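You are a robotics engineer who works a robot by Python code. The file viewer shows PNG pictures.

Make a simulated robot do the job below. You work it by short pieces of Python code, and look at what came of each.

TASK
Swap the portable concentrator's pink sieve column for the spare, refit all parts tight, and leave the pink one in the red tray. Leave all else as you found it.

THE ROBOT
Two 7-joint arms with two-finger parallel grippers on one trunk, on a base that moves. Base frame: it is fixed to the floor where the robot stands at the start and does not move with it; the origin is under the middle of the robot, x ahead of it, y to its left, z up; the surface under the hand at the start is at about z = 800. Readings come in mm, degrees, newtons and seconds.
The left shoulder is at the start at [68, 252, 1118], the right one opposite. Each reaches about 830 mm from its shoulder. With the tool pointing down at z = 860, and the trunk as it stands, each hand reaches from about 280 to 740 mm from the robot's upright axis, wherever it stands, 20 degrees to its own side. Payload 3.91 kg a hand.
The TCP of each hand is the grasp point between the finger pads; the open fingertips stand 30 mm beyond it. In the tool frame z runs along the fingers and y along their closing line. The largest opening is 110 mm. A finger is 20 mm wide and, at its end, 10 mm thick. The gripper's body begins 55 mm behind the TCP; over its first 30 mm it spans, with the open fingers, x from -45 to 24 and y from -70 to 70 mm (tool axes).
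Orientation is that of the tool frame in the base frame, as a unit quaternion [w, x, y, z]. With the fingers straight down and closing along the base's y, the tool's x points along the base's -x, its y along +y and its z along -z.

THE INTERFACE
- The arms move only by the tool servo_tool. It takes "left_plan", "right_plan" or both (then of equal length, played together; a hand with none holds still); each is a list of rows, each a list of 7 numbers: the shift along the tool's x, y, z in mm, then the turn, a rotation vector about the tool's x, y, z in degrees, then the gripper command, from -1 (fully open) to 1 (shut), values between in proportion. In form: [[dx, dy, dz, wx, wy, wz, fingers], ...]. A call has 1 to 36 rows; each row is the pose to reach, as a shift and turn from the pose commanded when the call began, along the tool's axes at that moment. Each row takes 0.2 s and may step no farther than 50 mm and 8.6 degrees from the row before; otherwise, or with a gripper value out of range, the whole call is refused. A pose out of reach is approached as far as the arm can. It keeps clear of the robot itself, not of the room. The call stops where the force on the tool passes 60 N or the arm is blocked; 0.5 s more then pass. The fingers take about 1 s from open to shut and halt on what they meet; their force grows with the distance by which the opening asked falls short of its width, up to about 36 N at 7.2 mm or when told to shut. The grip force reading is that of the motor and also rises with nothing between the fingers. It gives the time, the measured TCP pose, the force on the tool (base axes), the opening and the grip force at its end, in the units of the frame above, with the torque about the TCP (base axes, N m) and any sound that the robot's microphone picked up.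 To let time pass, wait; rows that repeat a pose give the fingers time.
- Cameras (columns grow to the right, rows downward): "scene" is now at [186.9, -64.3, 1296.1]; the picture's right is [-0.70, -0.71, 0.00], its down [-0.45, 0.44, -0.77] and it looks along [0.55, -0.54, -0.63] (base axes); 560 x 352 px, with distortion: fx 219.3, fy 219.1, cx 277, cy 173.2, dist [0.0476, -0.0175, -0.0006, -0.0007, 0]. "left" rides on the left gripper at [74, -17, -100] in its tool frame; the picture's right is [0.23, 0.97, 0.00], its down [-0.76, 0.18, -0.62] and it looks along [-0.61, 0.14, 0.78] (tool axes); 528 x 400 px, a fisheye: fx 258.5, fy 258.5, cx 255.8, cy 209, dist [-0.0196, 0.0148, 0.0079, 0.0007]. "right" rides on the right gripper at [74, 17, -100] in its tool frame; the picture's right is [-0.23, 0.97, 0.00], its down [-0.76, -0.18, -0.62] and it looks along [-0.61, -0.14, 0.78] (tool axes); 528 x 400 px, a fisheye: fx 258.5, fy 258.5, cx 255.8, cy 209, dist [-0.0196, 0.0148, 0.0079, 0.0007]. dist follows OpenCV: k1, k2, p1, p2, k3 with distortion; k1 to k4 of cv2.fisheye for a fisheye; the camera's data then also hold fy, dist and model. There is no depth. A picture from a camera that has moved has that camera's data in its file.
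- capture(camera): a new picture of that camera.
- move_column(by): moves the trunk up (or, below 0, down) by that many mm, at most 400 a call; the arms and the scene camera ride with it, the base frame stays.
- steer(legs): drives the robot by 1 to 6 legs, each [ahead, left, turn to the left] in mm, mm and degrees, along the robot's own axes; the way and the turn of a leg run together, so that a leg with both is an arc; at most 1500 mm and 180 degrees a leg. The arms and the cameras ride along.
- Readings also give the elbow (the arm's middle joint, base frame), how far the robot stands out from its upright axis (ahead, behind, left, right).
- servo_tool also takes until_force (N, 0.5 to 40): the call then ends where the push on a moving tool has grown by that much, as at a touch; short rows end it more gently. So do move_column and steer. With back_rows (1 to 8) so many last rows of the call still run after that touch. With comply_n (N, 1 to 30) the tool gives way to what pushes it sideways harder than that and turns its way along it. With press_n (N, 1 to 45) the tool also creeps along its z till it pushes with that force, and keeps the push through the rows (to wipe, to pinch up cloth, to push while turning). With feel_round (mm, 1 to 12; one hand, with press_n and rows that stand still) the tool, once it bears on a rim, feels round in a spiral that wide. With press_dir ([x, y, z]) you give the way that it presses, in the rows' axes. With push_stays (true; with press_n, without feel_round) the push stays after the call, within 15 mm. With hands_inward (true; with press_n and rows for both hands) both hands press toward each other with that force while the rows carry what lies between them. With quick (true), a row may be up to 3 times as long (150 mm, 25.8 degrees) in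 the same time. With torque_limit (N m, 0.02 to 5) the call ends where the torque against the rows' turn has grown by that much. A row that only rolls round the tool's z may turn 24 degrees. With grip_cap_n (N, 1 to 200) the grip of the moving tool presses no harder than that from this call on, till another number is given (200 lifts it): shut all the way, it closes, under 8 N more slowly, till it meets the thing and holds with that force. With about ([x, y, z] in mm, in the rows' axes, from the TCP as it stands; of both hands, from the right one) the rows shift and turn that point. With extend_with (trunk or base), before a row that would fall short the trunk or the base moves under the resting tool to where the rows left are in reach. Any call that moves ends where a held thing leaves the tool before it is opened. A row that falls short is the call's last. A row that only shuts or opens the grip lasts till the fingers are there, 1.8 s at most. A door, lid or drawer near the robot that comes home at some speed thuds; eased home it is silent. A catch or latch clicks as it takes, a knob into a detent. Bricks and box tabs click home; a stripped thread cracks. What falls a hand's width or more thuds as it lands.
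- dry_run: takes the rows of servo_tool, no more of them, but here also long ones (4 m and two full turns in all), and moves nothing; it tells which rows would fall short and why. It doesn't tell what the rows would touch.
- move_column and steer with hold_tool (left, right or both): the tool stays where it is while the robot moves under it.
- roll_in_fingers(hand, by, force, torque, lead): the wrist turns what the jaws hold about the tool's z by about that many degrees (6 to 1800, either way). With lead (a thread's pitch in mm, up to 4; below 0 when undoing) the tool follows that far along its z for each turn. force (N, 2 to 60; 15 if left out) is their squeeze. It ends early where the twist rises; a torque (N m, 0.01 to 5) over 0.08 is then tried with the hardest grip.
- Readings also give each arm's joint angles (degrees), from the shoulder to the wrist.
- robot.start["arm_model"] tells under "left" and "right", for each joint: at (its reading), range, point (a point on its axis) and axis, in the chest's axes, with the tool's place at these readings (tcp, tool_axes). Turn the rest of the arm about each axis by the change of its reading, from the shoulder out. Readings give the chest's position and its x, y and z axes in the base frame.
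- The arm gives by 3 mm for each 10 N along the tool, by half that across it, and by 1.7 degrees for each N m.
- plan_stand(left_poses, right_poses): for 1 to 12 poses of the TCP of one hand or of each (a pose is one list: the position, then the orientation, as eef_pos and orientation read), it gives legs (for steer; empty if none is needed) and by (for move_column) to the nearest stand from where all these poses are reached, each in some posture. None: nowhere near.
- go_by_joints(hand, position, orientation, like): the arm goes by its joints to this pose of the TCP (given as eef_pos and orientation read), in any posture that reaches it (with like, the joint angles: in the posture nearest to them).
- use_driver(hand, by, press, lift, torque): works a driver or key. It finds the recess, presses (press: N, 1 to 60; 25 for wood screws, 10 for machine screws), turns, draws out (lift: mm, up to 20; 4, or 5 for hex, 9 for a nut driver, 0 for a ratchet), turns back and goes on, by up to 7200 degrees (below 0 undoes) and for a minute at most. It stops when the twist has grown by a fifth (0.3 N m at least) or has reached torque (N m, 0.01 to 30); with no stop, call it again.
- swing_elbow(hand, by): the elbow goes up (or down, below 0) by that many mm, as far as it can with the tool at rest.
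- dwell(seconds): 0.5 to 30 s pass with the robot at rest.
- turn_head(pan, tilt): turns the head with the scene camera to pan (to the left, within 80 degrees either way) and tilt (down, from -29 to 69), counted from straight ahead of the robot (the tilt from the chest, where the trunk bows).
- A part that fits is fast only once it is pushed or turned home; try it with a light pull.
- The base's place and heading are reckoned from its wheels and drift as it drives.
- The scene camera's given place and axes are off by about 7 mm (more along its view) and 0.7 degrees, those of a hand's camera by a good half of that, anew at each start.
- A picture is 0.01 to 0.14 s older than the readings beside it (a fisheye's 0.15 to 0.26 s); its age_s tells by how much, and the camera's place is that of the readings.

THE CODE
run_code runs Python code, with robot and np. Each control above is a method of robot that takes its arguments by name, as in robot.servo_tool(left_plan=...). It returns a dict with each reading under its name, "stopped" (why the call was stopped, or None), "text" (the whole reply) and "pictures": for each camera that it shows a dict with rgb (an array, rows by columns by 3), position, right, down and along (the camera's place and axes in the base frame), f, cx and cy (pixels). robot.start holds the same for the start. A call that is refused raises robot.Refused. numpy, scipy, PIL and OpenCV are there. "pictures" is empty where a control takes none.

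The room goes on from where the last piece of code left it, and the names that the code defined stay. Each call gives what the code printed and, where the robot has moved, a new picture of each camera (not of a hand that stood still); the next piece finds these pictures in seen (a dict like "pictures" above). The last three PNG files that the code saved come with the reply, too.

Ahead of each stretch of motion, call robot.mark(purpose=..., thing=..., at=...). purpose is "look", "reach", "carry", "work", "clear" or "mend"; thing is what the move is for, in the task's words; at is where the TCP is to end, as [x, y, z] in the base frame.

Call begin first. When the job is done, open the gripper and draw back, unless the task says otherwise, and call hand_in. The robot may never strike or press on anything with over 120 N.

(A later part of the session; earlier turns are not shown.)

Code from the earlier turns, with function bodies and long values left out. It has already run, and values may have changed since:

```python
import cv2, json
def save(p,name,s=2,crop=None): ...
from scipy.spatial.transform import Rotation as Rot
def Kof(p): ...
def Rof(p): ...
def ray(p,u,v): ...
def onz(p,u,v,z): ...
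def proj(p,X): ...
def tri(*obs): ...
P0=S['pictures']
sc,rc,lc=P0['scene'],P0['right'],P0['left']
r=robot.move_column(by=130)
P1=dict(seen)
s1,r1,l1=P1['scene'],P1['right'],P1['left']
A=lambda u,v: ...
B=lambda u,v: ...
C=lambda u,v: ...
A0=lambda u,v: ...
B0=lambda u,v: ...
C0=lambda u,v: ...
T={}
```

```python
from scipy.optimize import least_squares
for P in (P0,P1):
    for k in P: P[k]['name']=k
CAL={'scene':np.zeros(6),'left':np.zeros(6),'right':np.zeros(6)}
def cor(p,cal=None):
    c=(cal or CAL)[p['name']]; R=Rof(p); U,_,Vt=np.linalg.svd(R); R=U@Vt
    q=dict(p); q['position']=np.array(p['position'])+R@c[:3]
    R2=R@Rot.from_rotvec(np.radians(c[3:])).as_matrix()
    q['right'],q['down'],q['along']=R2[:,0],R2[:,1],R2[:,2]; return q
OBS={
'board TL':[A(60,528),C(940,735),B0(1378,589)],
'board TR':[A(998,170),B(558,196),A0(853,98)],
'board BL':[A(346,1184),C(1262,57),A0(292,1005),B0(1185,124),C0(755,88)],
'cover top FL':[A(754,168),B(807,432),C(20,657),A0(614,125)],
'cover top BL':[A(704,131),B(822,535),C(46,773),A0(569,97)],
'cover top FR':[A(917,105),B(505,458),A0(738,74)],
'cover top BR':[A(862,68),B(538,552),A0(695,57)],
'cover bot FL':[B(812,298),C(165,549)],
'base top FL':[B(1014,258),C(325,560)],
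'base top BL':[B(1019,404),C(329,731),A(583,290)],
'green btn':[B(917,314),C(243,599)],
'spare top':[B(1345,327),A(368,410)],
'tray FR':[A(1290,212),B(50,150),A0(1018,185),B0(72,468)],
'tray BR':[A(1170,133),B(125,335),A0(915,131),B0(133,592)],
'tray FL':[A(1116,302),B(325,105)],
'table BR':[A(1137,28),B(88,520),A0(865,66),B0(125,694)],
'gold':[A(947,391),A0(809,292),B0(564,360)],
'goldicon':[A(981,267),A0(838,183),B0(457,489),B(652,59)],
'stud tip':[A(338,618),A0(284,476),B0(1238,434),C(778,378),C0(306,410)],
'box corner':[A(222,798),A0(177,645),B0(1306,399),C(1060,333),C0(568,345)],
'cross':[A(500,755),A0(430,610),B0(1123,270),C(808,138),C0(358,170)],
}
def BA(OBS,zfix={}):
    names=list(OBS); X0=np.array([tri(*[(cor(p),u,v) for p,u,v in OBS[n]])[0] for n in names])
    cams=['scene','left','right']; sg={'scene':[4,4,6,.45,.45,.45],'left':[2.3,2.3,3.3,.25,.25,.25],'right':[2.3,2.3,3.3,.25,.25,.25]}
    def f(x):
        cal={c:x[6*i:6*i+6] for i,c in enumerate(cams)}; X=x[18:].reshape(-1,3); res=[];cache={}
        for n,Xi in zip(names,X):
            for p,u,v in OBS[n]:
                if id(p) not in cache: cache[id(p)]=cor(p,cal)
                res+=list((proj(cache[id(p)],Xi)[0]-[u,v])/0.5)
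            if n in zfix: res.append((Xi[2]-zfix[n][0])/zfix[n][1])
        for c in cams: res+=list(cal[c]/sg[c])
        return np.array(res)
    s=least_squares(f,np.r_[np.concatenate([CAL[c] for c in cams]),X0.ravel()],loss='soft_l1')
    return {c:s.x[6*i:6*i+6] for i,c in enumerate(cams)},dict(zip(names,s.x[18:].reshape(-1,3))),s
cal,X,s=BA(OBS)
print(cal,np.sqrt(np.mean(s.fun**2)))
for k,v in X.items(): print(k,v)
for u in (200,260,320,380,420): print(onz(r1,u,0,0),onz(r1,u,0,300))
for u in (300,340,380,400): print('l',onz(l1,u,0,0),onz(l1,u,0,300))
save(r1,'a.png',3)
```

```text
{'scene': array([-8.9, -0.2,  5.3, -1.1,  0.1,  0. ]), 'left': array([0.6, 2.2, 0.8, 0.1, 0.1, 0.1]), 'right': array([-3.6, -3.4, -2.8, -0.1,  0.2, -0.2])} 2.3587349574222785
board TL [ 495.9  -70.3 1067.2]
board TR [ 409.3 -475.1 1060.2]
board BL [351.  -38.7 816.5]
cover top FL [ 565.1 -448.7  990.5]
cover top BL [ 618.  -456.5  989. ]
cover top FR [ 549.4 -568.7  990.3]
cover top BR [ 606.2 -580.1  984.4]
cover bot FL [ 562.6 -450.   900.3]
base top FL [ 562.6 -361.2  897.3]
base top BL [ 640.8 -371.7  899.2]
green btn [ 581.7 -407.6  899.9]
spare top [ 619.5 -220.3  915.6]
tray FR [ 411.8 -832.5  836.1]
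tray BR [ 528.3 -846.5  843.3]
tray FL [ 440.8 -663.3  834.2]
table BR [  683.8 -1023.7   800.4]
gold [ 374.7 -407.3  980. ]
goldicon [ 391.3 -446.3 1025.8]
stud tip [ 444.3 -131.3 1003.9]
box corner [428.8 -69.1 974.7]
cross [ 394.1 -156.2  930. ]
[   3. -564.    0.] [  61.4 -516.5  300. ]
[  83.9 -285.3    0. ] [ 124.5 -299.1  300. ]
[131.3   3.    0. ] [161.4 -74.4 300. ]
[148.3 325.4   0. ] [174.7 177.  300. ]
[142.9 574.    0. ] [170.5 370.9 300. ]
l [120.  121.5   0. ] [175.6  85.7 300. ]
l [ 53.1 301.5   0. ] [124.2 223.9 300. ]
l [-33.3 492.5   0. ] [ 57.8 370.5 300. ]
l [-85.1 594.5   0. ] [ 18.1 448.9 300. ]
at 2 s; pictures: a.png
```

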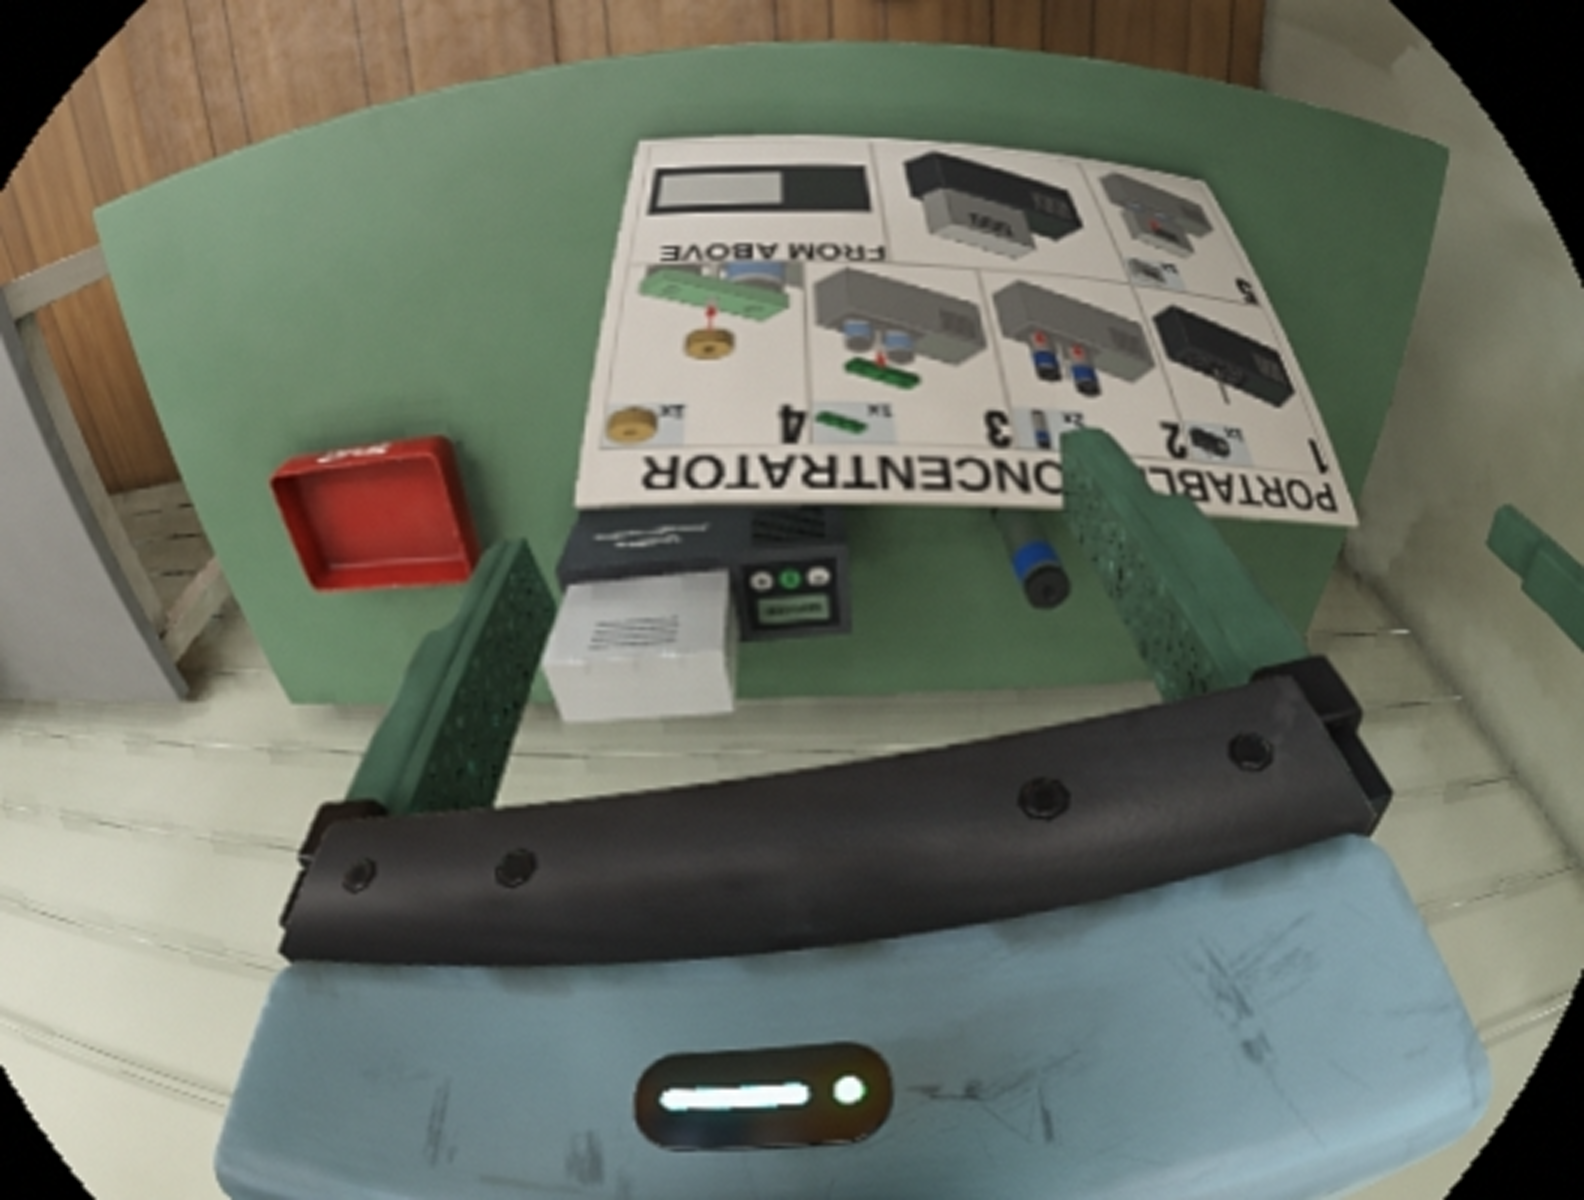

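```python
def cap(n):
    r=robot.capture(camera=n); p=r['pictures'][n]; p['name']=n; return p
r=robot.capture(camera='right'); print(r['text']); print(r.keys())
P2={n:cap(n) for n in ('scene','left','right')}
for n in P2:
    a=cv2.cvtColor(P1[n]['rgb'],cv2.COLOR_RGB2GRAY).astype(np.float32); b=cv2.cvtColor(P2[n]['rgb'],cv2.COLOR_RGB2GRAY).astype(np.float32)
    sl={'scene':np.s_[150:300,150:320],'left':np.s_[20:140,80:250],'right':np.s_[50:170,200:350]}[n]
    print(n,P2[n]['position']-P1[n]['position'],cv2.phaseCorrelate(a[sl].copy(),b[sl].copy()))
i=0
for n in OBS:
    k=len(OBS[n]); print(n,[ (o[0]['name'][0]+('0' if any(o[0] is q for q in P0.values()) else '1')) for o in OBS[n]],s.fun[i:i+2*k]*.5); i+=2*k
```

```text
taken
dict_keys(['stopped', 'text', 'taken', 'pictures'])
scene [0. 0. 0.] ((0.0037959330061738683, 0.0016996975161305272), 0.9997016044987572)
left [0. 0. 0.] ((-0.0111372537446357, -0.003743344017145489), 1.0069087284582632)
right [0. 0. 0.] ((-0.0009543788386565666, 0.0031397676966875565), 1.0050795024236043)
board TL ['s1', 'l1', 'r0'] [-0.4 -0.   0.  -0.4 -0.2  0.4]
board TR ['s1', 'r1', 's0'] [-0.3  0.2 -0.1 -0.1 -0.1 -0.2]
board BL ['s1', 'l1', 's0', 'r0', 'l0'] [ 0.6 -1.2  0.1  0.5  0.4  0.2  0.2 -0.2  0.3  0.1]
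cover top FL ['s1', 'r1', 'l1', 's0'] [-0.2  0.8  0.   1.2 -0.1 -0.2  0.2  0.2]
cover top BL ['s1', 'r1', 'l1', 's0'] [ 0.1  0.1  0.1  0.1 -0.   0.1  0.3  0.1]
cover top FR ['s1', 'r1', 's0'] [-0.3 -0.3  0.1  0.2  1.   0.7]
cover top BR ['s1', 'r1', 's0'] [ 0.3  0.2 -0.1 -0.1 -0.5 -0.3]
cover bot FL ['r1', 'l1'] [ 0.   0.2  0.1 -0.2]
base top FL ['r1', 'l1'] [-0.  -0.2 -0.1  0.2]
base top BL ['r1', 'l1', 's1'] [ 0.1 -0.1 -0.   0.3  0.4  0.1]
green btn ['r1', 'l1'] [ 0.   0.3  0.1 -0.3]
spare top ['r1', 's1'] [0.2 0.7 0.9 1.2]
tray FR ['s1', 'r1', 's0', 'r0'] [-0.4  0.  -0.1 -0.3 -0.3  0.1 -0.3  0.1]
tray BR ['s1', 'r1', 's0', 'r0'] [-0.  -0.1  0.1  0.1 -0.5 -0.5 -0.2 -0.7]
tray FL ['s1', 'r1'] [0.2 0.  0.1 0.1]
table BR ['s1', 'r1', 's0', 'r0'] [-0.2 -0.  -0.1  0.3  0.3 -0.5  0.4 -1.1]
gold ['s1', 's0', 'r0'] [0.  0.2 0.2 0.1 0.  0.1]
goldicon ['s1', 's0', 'r0', 'r1'] [-0.1  0.2  0.4 -0.  -0.2 -0.2  0.4  0.5]
stud tip ['s1', 's0', 'r0', 'l1', 'l0'] [ 0.  -0.1  0.1 -0.2  0.  -0.2 -0.1 -0.6  0.2  0.3]
box corner ['s1', 's0', 'r0', 'l1', 'l0'] [ -0.3  -1.1  -1.2  -1.1  -0.9 -13.9   0.6  -1.7  -0.1   0.1]
cross ['s1', 's0', 'r0', 'l1', 'l0'] [-0.4  0.8 -0.1  0.6  0.1 -1.3 -0.4  0.1 -0.4  0.4]
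at 2 s; pictures: none, as the robot has not moved
```

```python
del OBS['box corner']; del OBS['spare top']
cal,X,s=BA(OBS,{'table BR':(800,4)}); CAL.update(cal)
print(cal,np.sqrt(np.mean(s.fun**2)))
for k,v in X.items(): print(k,v)
r1c=cor(r1);s1c=cor(s1);l1c=cor(l1)
tb=[onz(r1c,96/3,212/3,800),onz(r1c,1448/3,150/3,800),onz(l1c,390,62,800),onz(r1c,292/3,703/3,800),onz(s1c,68,226,800),onz(r1c,900/3,42/3,800)]
print(tb)
d=tb[1]-tb[0]; print('table yaw',np.degrees(np.arctan2(d[1],d[0]))-90)
for z in (900,920,940): print(onz(r1c,*B(1345,327)[1:],z))
def Rdown(yaw):
    # yaw 0: start orientation (camera toward -x); yaw is about base z
    return Rot.from_euler('z',yaw,degrees=True).as_matrix()@np.diag([-1.,1,-1])
def quat(R):
    q=Rot.from_matrix(R).as_quat(); return [float(q[3]),float(q[0]),float(q[1]),float(q[2])]
def Rq(q): return Rot.from_quat([q[1],q[2],q[3],q[0]]).as_matrix()
def pose(p,yaw): return [float(a) for a in p]+quat(Rdown(yaw))
for yaw in (81,-99):
    ps=[pose([585,-513,950],yaw),pose([585,-513,1120],yaw),pose([480,-750,900],yaw),pose([330,-620,830],yaw)]
    print(yaw,robot.plan_stand(right_poses=ps)['text'])
    ps+=[pose([620,-220,910],yaw),pose([620,-220,1100],yaw)]
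    print(yaw,robot.plan_stand(right_poses=ps)['text'])
```

```text
{'scene': array([-8.4,  0.7,  5.3, -1. ,  0.1,  0. ]), 'left': array([0.5, 2.2, 0.9, 0. , 0.1, 0. ]), 'right': array([-3.7, -2.7, -3.1, -0.1,  0.2, -0.2])} 0.7470869472907203
board TL [ 495.9  -70.4 1067.6]
board TR [ 409.8 -475.5 1060.3]
board BL [351.3 -38.9 816.7]
cover top FL [ 565.4 -448.7  991. ]
cover top BL [ 618.2 -456.5  989.5]
cover top FR [ 549.8 -568.8  990.8]
cover top BR [ 606.5 -580.1  985. ]
cover bot FL [ 562.9 -450.1  900.8]
base top FL [ 562.8 -361.3  897.8]
base top BL [ 641.  -371.7  899.9]
green btn [ 581.9 -407.7  900.5]
tray FR [ 412.3 -832.2  837.1]
tray BR [ 528.5 -845.7  844.8]
tray FL [ 440.8 -662.7  835.8]
table BR [  685.5 -1025.    800.4]
gold [ 375.2 -407.6  980. ]
goldicon [ 391.9 -446.6 1025.9]
stud tip [ 444.4 -131.4 1004.2]
cross [ 394.3 -156.3  930.3]
[array([ 117.1, -919.9,  800. ]), array([323. , 231.5, 800. ]), array([320.9, 231.6, 800. ]), array([  687., -1025.,   800.]), array([930.2, 119.2, 800. ]), array([ 232.5, -252.8,  800. ])]
table yaw -10.139085485181567
[ 630.5 -216.1  900. ]
[ 614.6 -221.9  920. ]
[ 598.8 -227.8  940. ]
81 legs: [[150.0, -150.0, 0.0]]
by: 0.0
81 legs: [[150.0, -75.0, 0.0]]
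by: -100.0
-99 legs: [[150.0, -150.0, 0.0]]
by: 0.0
-99 legs: [[150.0, -75.0, 0.0]]
by: -100.0
at 2 s; pictures: scene
```

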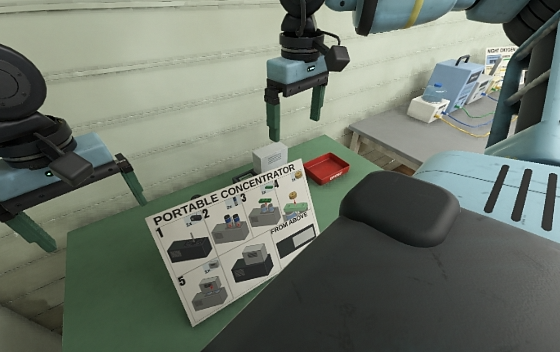

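```python
YT=-10.1
def tb2(u,v,z):
    a=np.radians(YT); return np.array([np.cos(a)*u-np.sin(a)*v,np.sin(a)*u+np.cos(a)*v,z])
def uv(p):
    a=np.radians(YT); return np.array([np.cos(a)*p[0]+np.sin(a)*p[1],-np.sin(a)*p[0]+np.cos(a)*p[1],p[2]])
print(robot.dry_run(left_plan=[[90*k/6,190*k/6,0,0,0,0,-1] for k in range(1,7)])['text'])
```

```text
every row is in reach
at 2 s; pictures: scene
```

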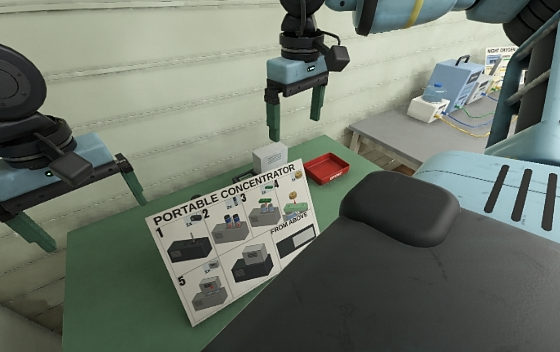

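```python
robot.mark(purpose="reach",thing="portable concentrator's cover",at=[433,-555,1262])
r=robot.steer(legs=[[90,-190,0]],hold_tool='left')
print(r['text']); LAST=r
```

```text
time_s: 7.0
left_eef_pos: [427.7, -16.2, 1195.8]
left_orientation: [0.0, -0.002, 1.0, 0.0]
left_ft_force: [0.1, -1.1, -0.1]
left_torque: [0.01, -0.02, 0.01]
left_gripper_width: 110.0
left_finger_force: 0.1
left_joint angles: [91.7, 39.3, -58.8, 120.8, 100.9, -115.8, 82.9]
left_elbow: [364.0, 253.4, 1247.2]
right_eef_pos: [427.7, -555.3, 1264.1]
right_orientation: [0.001, 0.0, 1.0, 0.0]
right_ft_force: [0.4, 0.6, -0.2]
right_torque: [0.02, -0.02, -0.02]
right_gripper_width: 110.1
right_finger_force: 0.0
right_joint angles: [-5.3, 123.8, 29.0, 112.9, -54.7, 88.4, -145.1]
right_elbow: [160.9, -711.8, 1443.3]
trunk travel left (down, up): [-512.0, 2.0]
robot x, y, heading: [84.1, -192.1, 0.2]
stands out: [391.0, 280.0, 519.0, 601.0]
chest position: [71.2, -193.5, 1261.6]
chest axes: [[0.9917, 0.0027, -0.1289], [-0.0027, 1.0, -0.0001], [0.1289, 0.0005, 0.9917]]
head pan, tilt: [-44.4, 39.2]
at 7 s; pictures: scene, right, left
```

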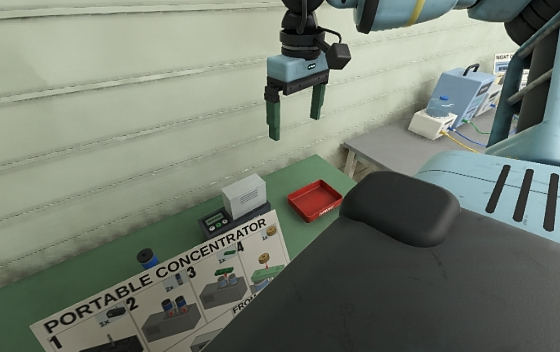

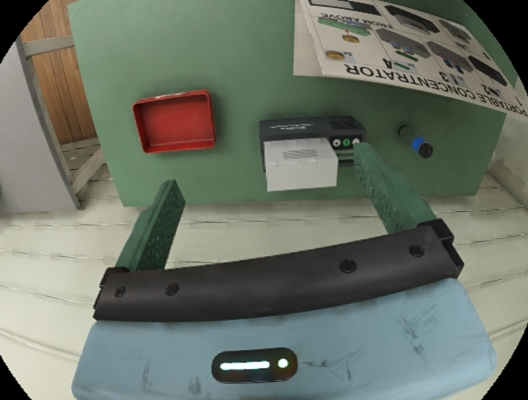

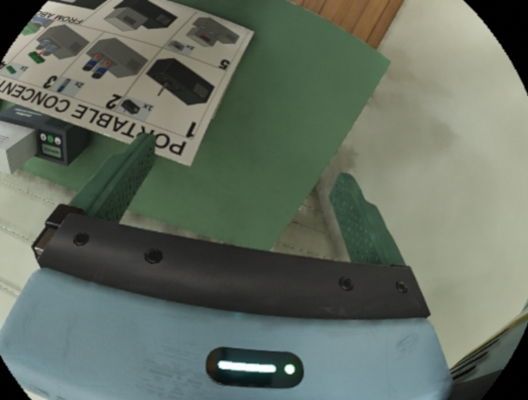

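```python
def capn(n,k=4):
    ps=[cap(n) for _ in range(k)]; p=dict(ps[-1]); p['rgb']=np.mean([q['rgb'] for q in ps],axis=0).round().astype(np.uint8); return p
P3={n:capn(n) for n in ('scene','left','right')}
def view(p,name,s,crop):
    save(p,name,s,crop); return lambda u,v:(p,crop[0]+(u+.5)/s-.5,crop[1]+(v+.5)/s-.5)
A3=view(P3['scene'],'a.png',6,(120,145,360,290))
B3=view(P3['right'],'b.png',7,(245,60,445,205))
C3=view(P3['left'],'c.png',6,(0,80,210,190))
```

```text
at 7 s; pictures: a.png, b.png, c.png
```

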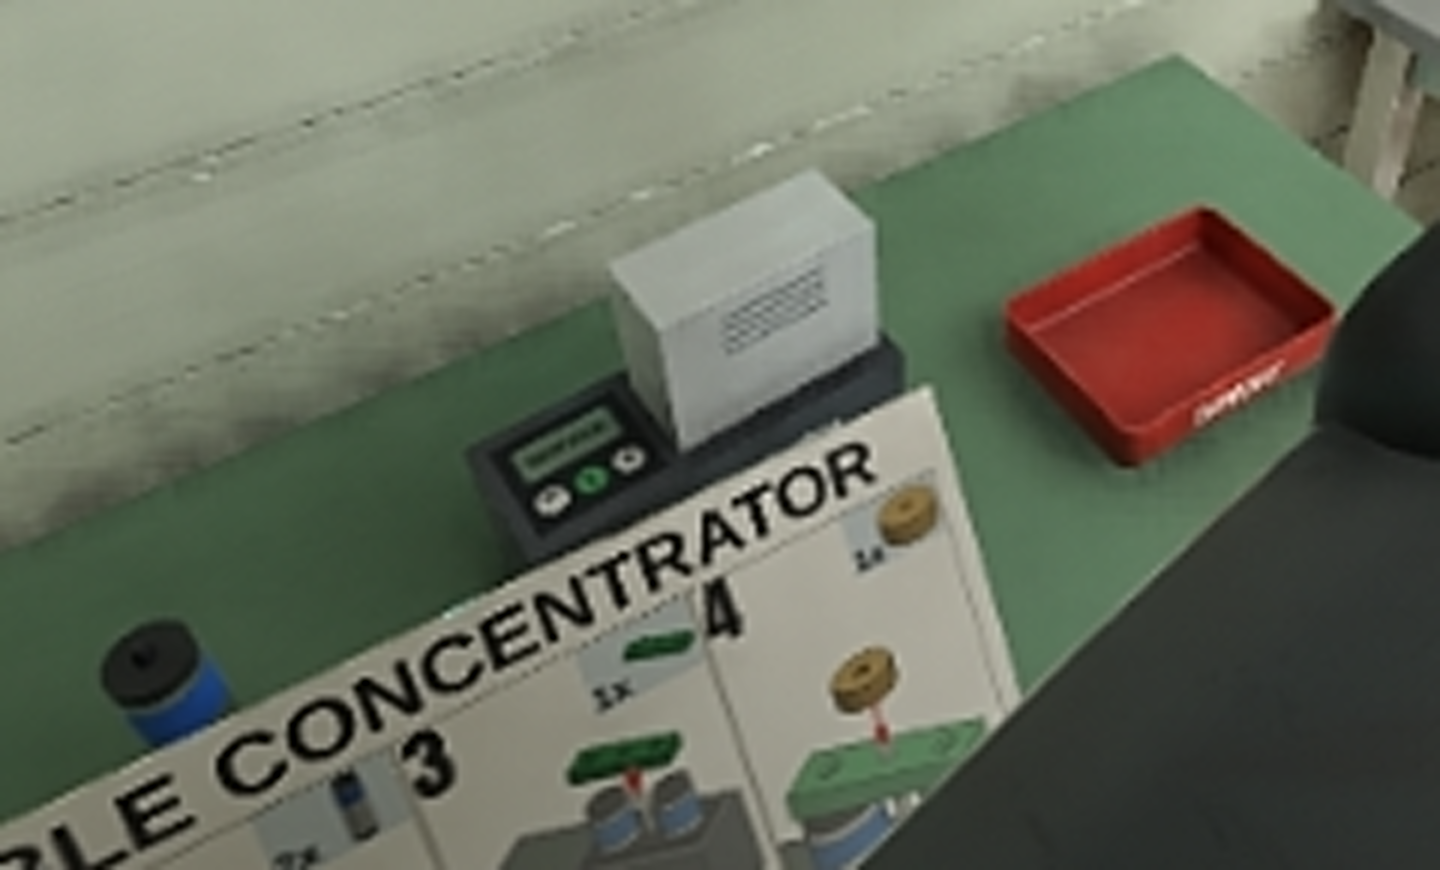

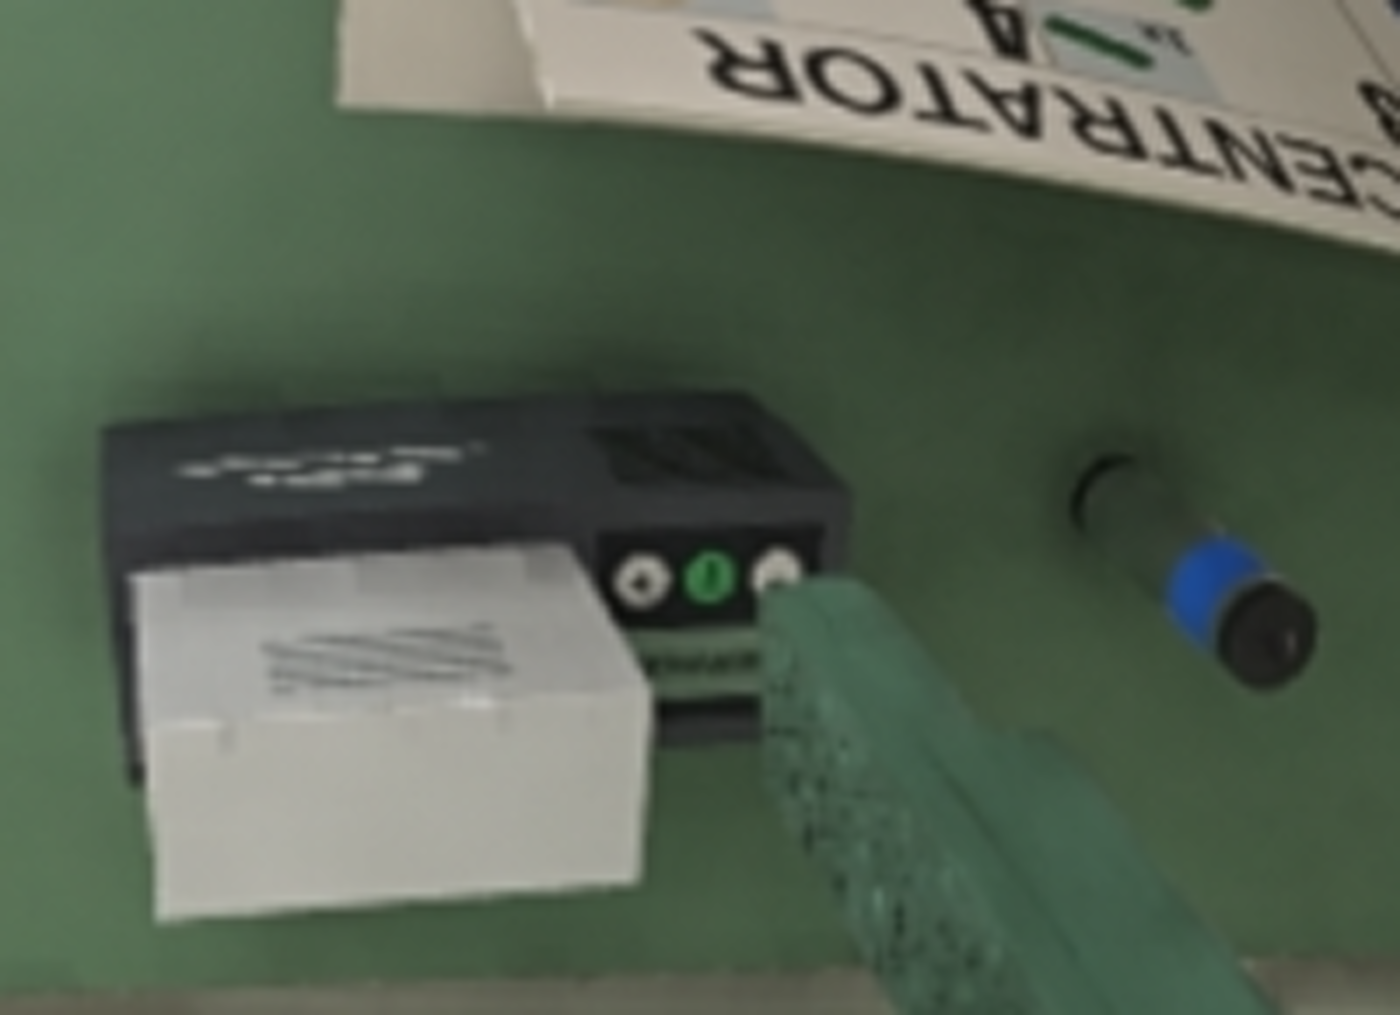

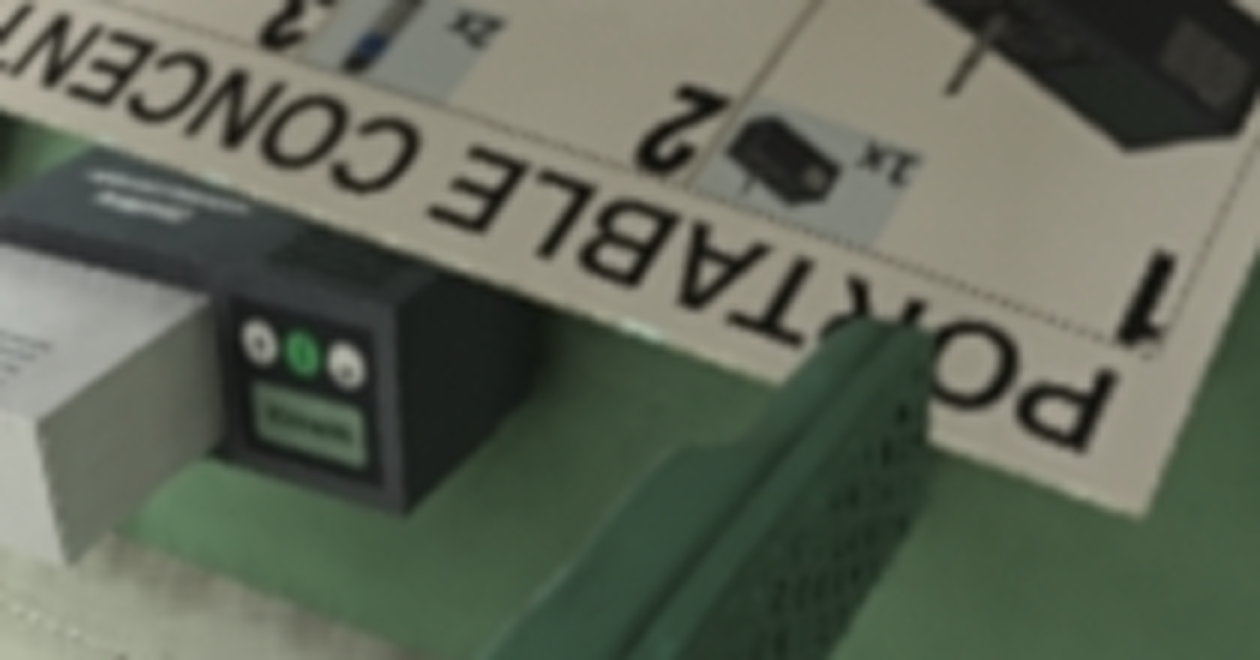

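```python
for P in (P0,P1):
    for k in P: P[k]['ep']=0
CAL['drift']=np.zeros(6)
def cor(p,cal=None):
    cal=cal or CAL
    c=cal[p['name']]; R=Rof(p); U,_,Vt=np.linalg.svd(R); R=U@Vt
    q=dict(p); pos=np.array(p['position'])+R@c[:3]
    R2=R@Rot.from_rotvec(np.radians(c[3:])).as_matrix()
    if p.get('ep',1)==0:
        d=cal['drift']; Rd=Rot.from_rotvec(np.radians(d[3:])).as_matrix(); pos=Rd@pos+d[:3]; R2=Rd@R2
    q['position']=pos; q['right'],q['down'],q['along']=R2[:,0],R2[:,1],R2[:,2]; return q
SG={'scene':[4,4,6,.45,.45,.45],'left':[2.3,2.3,3.3,.25,.25,.25],'right':[2.3,2.3,3.3,.25,.25,.25],'drift':[4,4,.3,.05,.05,.4]}
def BA(OBS,extra=None):
    names=list(OBS); X0=np.array([tri(*[(cor(p),u,v) for p,u,v in OBS[n]])[0] for n in names])
    cams=list(SG); n6=6*len(cams)
    pics={}
    for j,n in enumerate(names):
        for p,u,v in OBS[n]: pics.setdefault(id(p),[p,[],[]]); pics[id(p)][1].append(j); pics[id(p)][2].append([u,v])
    def f(x,rep=False):
        cal={c:x[6*i:6*i+6] for i,c in enumerate(cams)}; X=x[n6:].reshape(-1,3); res=[]
        for p,js,uvs in pics.values():
            e=proj(cor(p,cal),X[js])-np.array(uvs); res+=list(e.ravel()/0.4)
            if rep:
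                for j,ei in zip(js,e):
                    if np.linalg.norm(ei)>1.2: print('  big',names[j],p['name'],p['position'],ei)
        for c in cams: res+=list(cal[c]/SG[c])
        if extra: res+=list(extra(dict(zip(names,X)),cal))
        return np.array(res)
    s=least_squares(f,np.r_[np.concatenate([CAL[c] for c in cams]),X0.ravel()],loss='soft_l1'); f(s.x,True)
    return {c:s.x[6*i:6*i+6] for i,c in enumerate(cams)},dict(zip(names,s.x[n6:].reshape(-1,3))),s
def add(n,*o): OBS.setdefault(n,[]).extend(o)
add('cover top FL',A3(662,332),B3(652,683),C3(36,421))
add('cover top BL',A3(609,266),B3(640,882),C3(67,566))
add('cover top FR',A3(875,222),B3(142,728))
add('cover top BR',A3(812,169),B3(157,921))
add('cover bot FL',A3(680,453),B3(570,542),C3(214,296))
add('cover bot FR',A3(878,345),B3(128,575))
add('green btn',A3(591,481),B3(710,577),C3(303,353))
add('plus btn',A3(628,460),B3(642,580),C3(259,342),B(870,318),C(206,588))
add('minus btn',A3(552,501),C3(346,368),B(964,310),C(280,610))
add('base top BL',A3(462,451),C3(406,517))
add('base top FL',B3(851,487),C3(398,310))
add('board TR',A3(929,386),B3(549,108))
add('board TL',C3(1143,521))
add('table BR',A3(1174,54))
add('spare top',A3(148,663),B3(1267,636),B(1345,327))
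def ex(X,cal):
    z=[X['cover top '+k][2] for k in ('FL','BL','FR','BR')]
    return [(X['table BR'][2]-800)/4]+list((np.array(z)-np.mean(z))/.5)+list((X['cover top FL']-X['cover bot FL'])[:2]/.7)+list((X['cover top FR']-X['cover bot FR'])[:2]/.7)
cal,X,s=BA(OBS,ex); CAL.update(cal)
print({k:v.round(2).tolist() for k,v in cal.items()},np.sqrt(np.mean(s.fun**2)))
for k,v in X.items(): print(k,v,uv(v))
def coverinfo(X):
    c=[X['cover top '+k] for k in ('FL','BL','FR','BR')]; d=(c[0]+c[1]-c[2]-c[3])/2; e=(c[1]+c[3]-c[0]-c[2])/2
    print('centre',np.mean(c,0),'len',np.linalg.norm(d),'wid',np.linalg.norm(e),'yaw',np.degrees(np.arctan2(d[1],d[0]))-90,np.degrees(np.arctan2(e[1],e[0])))
coverinfo(X)
```

```text
big cover top FL scene [  78.6  -64.5 1447.3] [0.2 1.2]
  big table BR right [ 266.8 -348.2 1236.4] [ 0.4 -1.2]
  big cross right [ 266.8 -348.2 1236.4] [-0.  -1.6]
  big cover top FR scene [ 186.9  -64.3 1296.1] [0.9 1. ]
{'scene': [-7.93, 1.48, 3.62, -0.73, 0.2, -0.06], 'left': [0.5, 2.58, 1.76, -0.06, -0.16, -0.07], 'right': [-7.11, -2.79, -3.45, -0.42, 0.06, -0.33], 'drift': [2.25, 0.44, 0.14, -0.03, -0.15, 0.08]} 0.9433835473901351
board TL [ 497.9  -69.7 1067.3] [ 502.4   18.7 1067.3]
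board TR [ 410.4 -479.  1062.1] [ 488.  -399.6 1062.1]
board BL [353.  -38.9 811.7] [354.3  23.7 811.7]
cover top FL [ 568.2 -453.4  990. ] [ 638.9 -346.7  990. ]
cover top BL [ 623.  -460.8  990. ] [ 694.2 -344.4  990. ]
cover top FR [ 555.1 -576.8  989.8] [ 647.6 -470.6  989.8]
cover top BR [ 609.2 -583.9  989.6] [ 702.2 -468.   989.6]
cover bot FL [ 567.8 -453.6  899.8] [ 638.6 -347.   899.8]
base top FL [ 566.6 -365.2  896.6] [ 621.9 -260.1  896.6]
base top BL [ 647.4 -375.9  898.3] [ 703.3 -256.6  898.3]
green btn [ 586.3 -411.9  899.2] [ 649.5 -302.7  899.2]
tray FR [ 414.9 -839.3  839.1] [ 555.7 -753.5  839.1]
tray BR [ 532.1 -853.1  847.3] [ 673.5 -746.6  847.3]
tray FL [ 444.7 -670.3  834.7] [ 555.4 -581.9  834.7]
table BR [  693.5 -1038.6   801.2] [ 864.9 -900.9  801.2]
gold [ 376.6 -411.2  979.8] [ 442.9 -338.8  979.8]
goldicon [ 393.3 -450.5 1026.4] [ 466.2 -374.5 1026.4]
stud tip [ 446.4 -131.7 1003.2] [ 462.6  -51.4 1003.2]
cross [ 396.1 -157.3  928. ] [417.5 -85.5 928. ]
cover bot FR [ 555.1 -577.4  898.2] [ 647.8 -471.1  898.2]
plus btn [ 583.4 -432.6  900. ] [ 650.3 -323.6  900. ]
minus btn [ 589.8 -391.9  898.6] [ 649.4 -282.4  898.6]
spare top [ 623.2 -223.   915.8] [ 652.7 -110.3  915.8]
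centre [ 588.9 -518.7  989.9] len 123.96156736403763 wid 54.98069131700916 yaw -6.233107863252968 -7.554992552021717
at 7 s; pictures: none, as the robot has not moved
```

```python
from scipy.spatial.transform import Slerp
def g_of(w): return float(np.clip(1-2*w/110.,-1,1))
def cur(): return np.array(LAST['right_eef_pos'],float),Rq(LAST['right_orientation'])
def brief(r):
    R=Rq(r['right_orientation']); yaw=np.degrees(np.arctan2(-R[1,0],-R[0,0]))
    print('t',r['time_s'],'pos',r['right_eef_pos'],'yaw %.2f'%yaw,'tilt',np.degrees(R[:2,2]).round(2).tolist(),'F',r['right_ft_force'],'T',r['right_torque'],'w',r['right_gripper_width'],'ff',r['right_finger_force'])
    print('   q',r['right_joint angles'],'elbow',r['right_elbow'],'chest',r.get('chest position'),'stopped',r['stopped'])
    known=('time_s','left_','right_eef','right_ori','right_ft_force:','right_torque:','right_grip','right_finger','right_joint','right_elbow','trunk travel','robot x','stands out','chest','head pan')
    for l in r['text'].split('\n'):
        if not l.startswith(known): print('   >>',l)
def path(pts,blend=40):
    # polyline with rounded corners, densely sampled
    pts=[np.array(p,float) for p in pts]; out=[pts[0]]
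    for i in range(1,len(pts)):
        if i<len(pts)-1:
            a,b,c=pts[i-1],pts[i],pts[i+1]; la,lc=np.linalg.norm(b-a),np.linalg.norm(c-b)
            bl=blend[i-1] if hasattr(blend,'__len__') else blend
            d=min(bl,la*(.5 if i>1 else 1),lc*(.5 if i<len(pts)-2 else 1))
            p0=b+(a-b)/max(la,1e-9)*d;p1=b+(c-b)/max(lc,1e-9)*d
            s0=out[-1]; out+=[s0+(p0-s0)*t for t in np.linspace(0,1,20)[1:]]
            out+=[(1-t)**2*p0+2*t*(1-t)*b+t*t*p1 for t in np.linspace(0,1,20)[1:]]
        else:
            s0=out[-1]; out+=[s0+(pts[i]-s0)*t for t in np.linspace(0,1,20)[1:]]
    out=np.array(out); L=np.r_[0,np.cumsum(np.linalg.norm(np.diff(out,axis=0),axis=1))]
    return out,L
GRIP=-1.
def plan(pts,R1=None,g=None,step=35,blend=40,rot=(0,1),gspan=(0,1),start=None):
    p0,R0=start or cur(); R1=R0 if R1 is None else R1; g=GRIP if g is None else g
    out,L=path([p0]+list(pts),blend); rv=Rot.from_matrix(R0.T@R1).as_rotvec(); 
    for n in range(1,37):
        w=np.minimum(1,np.minimum(np.arange(n)+.6,n-np.arange(n)-.4)/2.6); s=np.cumsum(w)/w.sum()
        sr=np.clip((s-rot[0])/(rot[1]-rot[0]),0,1)
        if np.max(np.diff(np.r_[0,s]))*L[-1]<=step and np.max(np.diff(np.r_[0,sr]))*np.degrees(np.linalg.norm(rv))<=8.2: break
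    rows=[]
    for si,ri in zip(s,sr):
        p=np.array([np.interp(si*L[-1],L,out[:,k]) for k in range(3)])
        gi=GRIP+(g-GRIP)*np.clip((si-gspan[0])/(gspan[1]-gspan[0]),0,1)
        rows.append([float(a) for a in np.r_[R0.T@(p-p0),np.degrees(rv)*ri,gi]])
    return rows
def run(rows,**kw):
    global LAST,GRIP
    r=robot.servo_tool(right_plan=rows,**kw); LAST=r; GRIP=rows[-1][6]; brief(r); return r
YAW=-96.4
tgt=[588.5,-516,1065]
rows=plan([[570,-520,1170],tgt],Rdown(YAW),g=g_of(90),blend=80,rot=(0,.8))
print(len(rows),robot.dry_run(right_plan=rows)['text'])
```

```text
18 every row is in reach
at 7 s; pictures: scene
```

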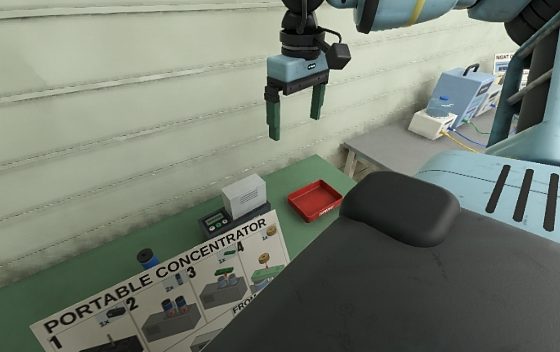

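```python
robot.mark(purpose="reach",thing="portable concentrator's cover",at=[588.5,-516,985])
r=run(rows)
P4={n:capn(n) for n in ('scene','right')}
A4=view(P4['scene'],'a.png',5,(130,50,370,270))
B4=view(P4['right'],'b.png',4,(100,0,440,290))
```

```text
t 10.9 pos [588.0, -517.3, 1064.4] yaw -96.00 tilt [-0.32, 0.02] F [0.1, 0.4, -0.1] T [-0.02, 0.01, 0.01] w 91.9 ff 0.1
   q [-50.5, 141.5, 37.2, 88.1, -60.8, 62.8, -53.3] elbow [335.1, -637.4, 1382.5] chest [71.3, -193.7, 1261.8] stopped None
   >> right joints allow a turn about the tool's z of: [230.0, -120.0]
at 11 s; pictures: scene, right, a.png, b.png
```

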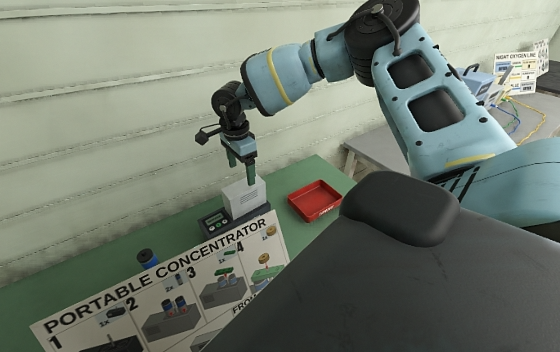

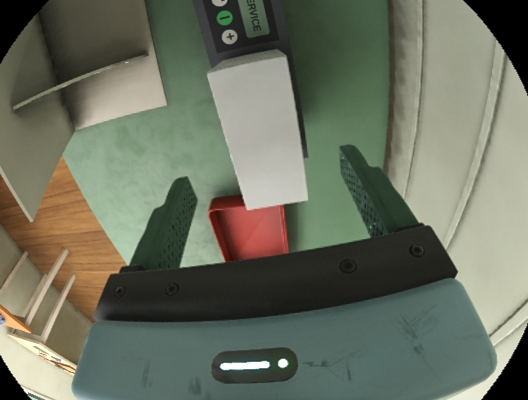

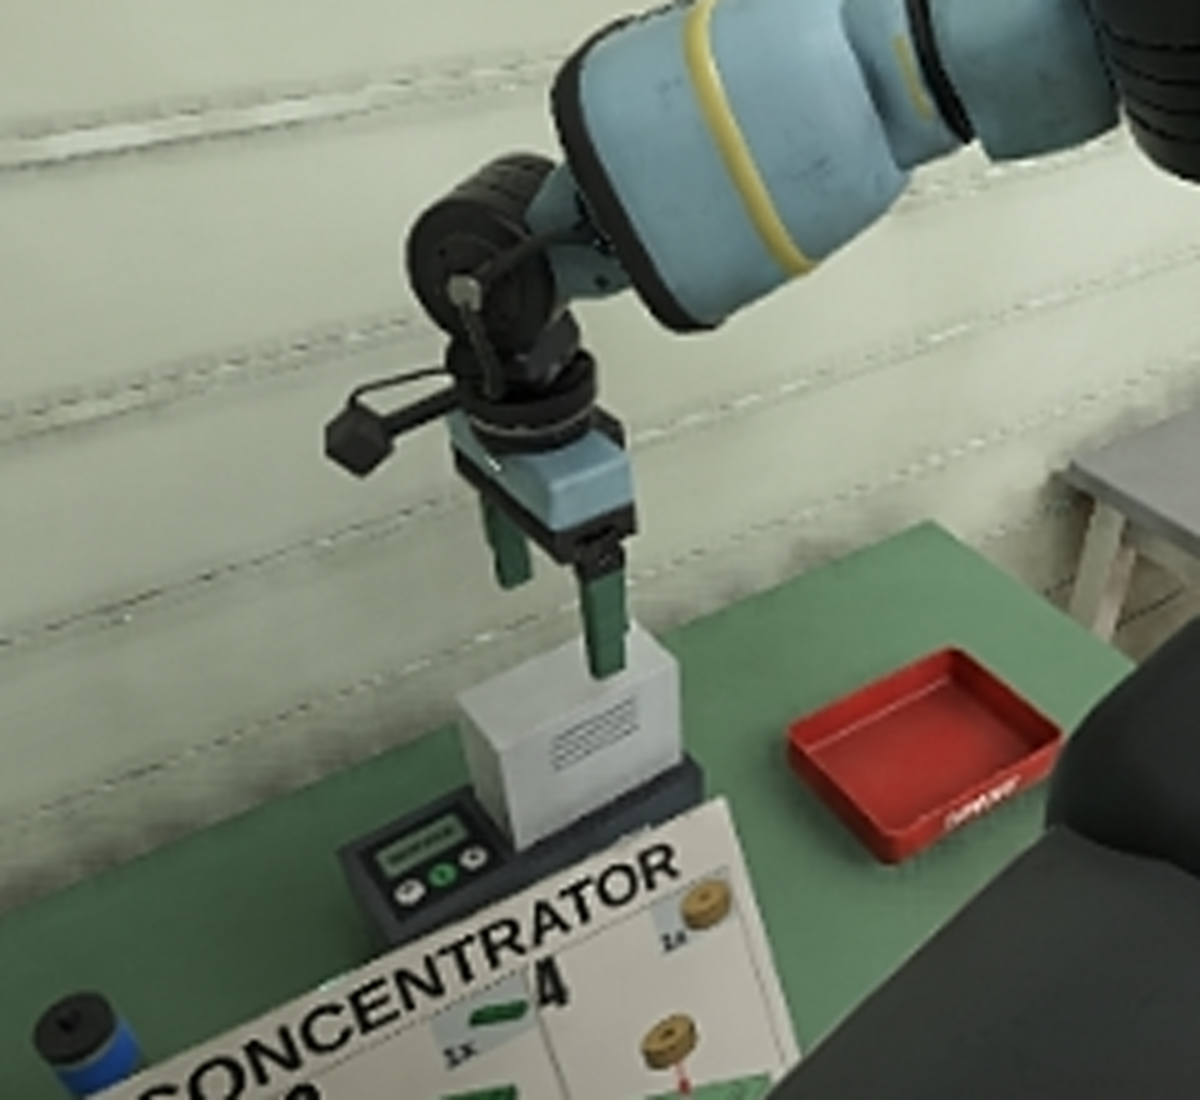

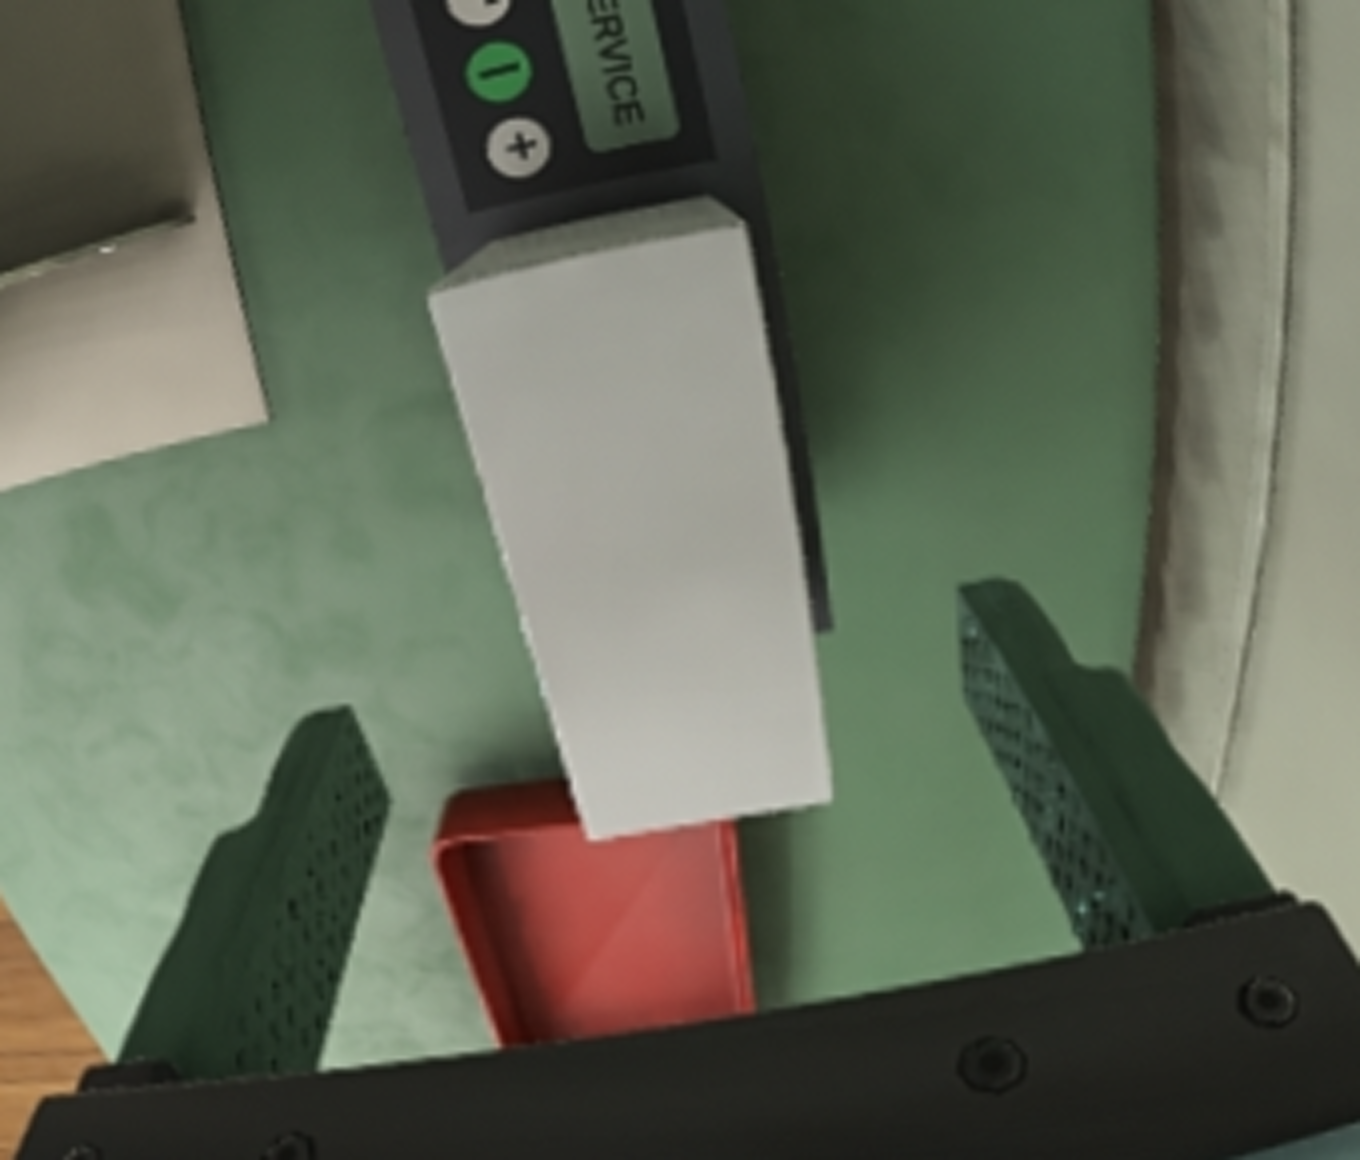

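```python
add('cover top FL',B4(429,294)); add('cover top BL',B4(745,223)); add('cover top FR',B4(590,841)); add('cover top BR',B4(832,800))
add('cover bot FL',B4(491,242)); add('green btn',B4(498,71)); add('plus btn',B4(519,147))
add('foot corner',B4(269,421),B3(337,106))
add('board TR',(P4['right'],32,222))
p4,R4=cur(); pr4=P4['right']
tips=[((1,-1),B4(348,706)),((-1,-1),B4(391,801)),((1,1),B4(958,586)),((-1,1),B4(964,690))]
def tipshow(cal):
    q=cor(pr4,cal)
    for sg,(p,u,v) in tips:
        o,d=ray(q,u,v); o=R4.T@(o-p4); d=R4.T@d; print(sg,o+d*(30-o[2])/d[2])
tipshow({'right':np.zeros(6)}); tipshow(CAL)
cal,X,s=BA(OBS,ex); CAL.update(cal)
print({k:v.round(2).tolist() for k,v in cal.items()},np.sqrt(np.mean(s.fun**2)))
tipshow(CAL); coverinfo(X)
for k in ('cover bot FL','green btn','foot corner','spare top','board TR'): print(k,X[k])
```

```text
(1, -1) [  6.3 -40.4  30. ]
(-1, -1) [-12.1 -40.2  30. ]
(1, 1) [ 5.9 51.  30. ]
(-1, 1) [-11.8  50.9  30. ]
(1, -1) [ 10.1 -47.3  30. ]
(-1, -1) [ -8.6 -47.1  30. ]
(1, 1) [10.4 45.1 30. ]
(-1, 1) [-7.5 45.1 30. ]
  big table BR right [ 266.8 -348.2 1236.4] [ 0.4 -1.3]
  big cross right [ 266.8 -348.2 1236.4] [-0.  -1.5]
  big goldicon right [ 268.2 -348.3 1362.5] [0.5 1.2]
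  big cover top FR scene [ 186.9  -64.3 1296.1] [1.  1.3]
  big board TR right [ 354.4 -538.5 1365.5] [-0.6  1.1]
  big cover top FL right [ 354.4 -538.5 1365.5] [-0.6  1.3]
  big cover top BR right [ 354.4 -538.5 1365.5] [ 0.7 -1.2]
{'scene': [-9.01, 2.15, 2.61, -0.83, 0.27, -0.2], 'left': [1.53, 2.1, 1.36, 0.08, -0.01, -0.07], 'right': [-6.52, -1.84, -5.11, -0.15, 0.09, -0.47], 'drift': [1.9, 1.31, 0.1, -0.02, -0.12, 0.04]} 1.0199538260416061
(1, -1) [ 10.  -47.2  30. ]
(-1, -1) [ -8.9 -46.9  30. ]
(1, 1) [10.4 46.3 30. ]
(-1, 1) [-7.6 46.3 30. ]
centre [ 588.1 -517.1  988. ] len 123.44147214987686 wid 54.53931385680572 yaw -6.549742759702809 -6.474974105514625
cover bot FL [ 567.1 -452.8  897.2]
green btn [ 584.7 -410.7  897.7]
foot corner [ 449.5 -487.7  800.7]
spare top [ 620.3 -221.5  916. ]
board TR [ 410.2 -478.4 1060.3]
at 11 s; pictures: none, as the robot has not moved
```

```python
YAW=-96.5; CC=np.array([588.3,-517.0])
rows=plan([[*CC,976]],Rdown(YAW),g=g_of(70),step=28)
r=run(rows)
r=run([[0,0,0,0,0,0,1]])
```

```text
t 12.4 pos [589.6, -516.2, 977.5] yaw -96.49 tilt [-0.01, -0.16] F [0.1, 0.3, 0.3] T [-0.01, -0.01, -0.02] w 70.9 ff 0.1
   q [-60.3, 143.9, 35.0, 85.6, -63.6, 52.9, -51.7] elbow [359.9, -626.0, 1340.3] chest [71.3, -193.8, 1261.8] stopped None
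   >> right joints allow a turn about the tool's z of: [220.0, -120.0]
t 13.5 pos [586.6, -515.3, 975.4] yaw -96.97 tilt [-0.01, -0.16] F [-4.2, 0.2, 0.6] T [-0.21, 0.03, -0.04] w 55.4 ff 35.9
   q [-60.2, 143.9, 34.7, 86.0, -63.8, 52.6, -51.0] elbow [362.7, -630.5, 1339.9] chest [70.7, -193.6, 1261.8] stopped None
   >> right_mean force: [-2.44, 0.37, 0.39]
   >> right joints allow a turn about the tool's z of: [220.0, -120.0]
at 14 s; pictures: scene, right
```

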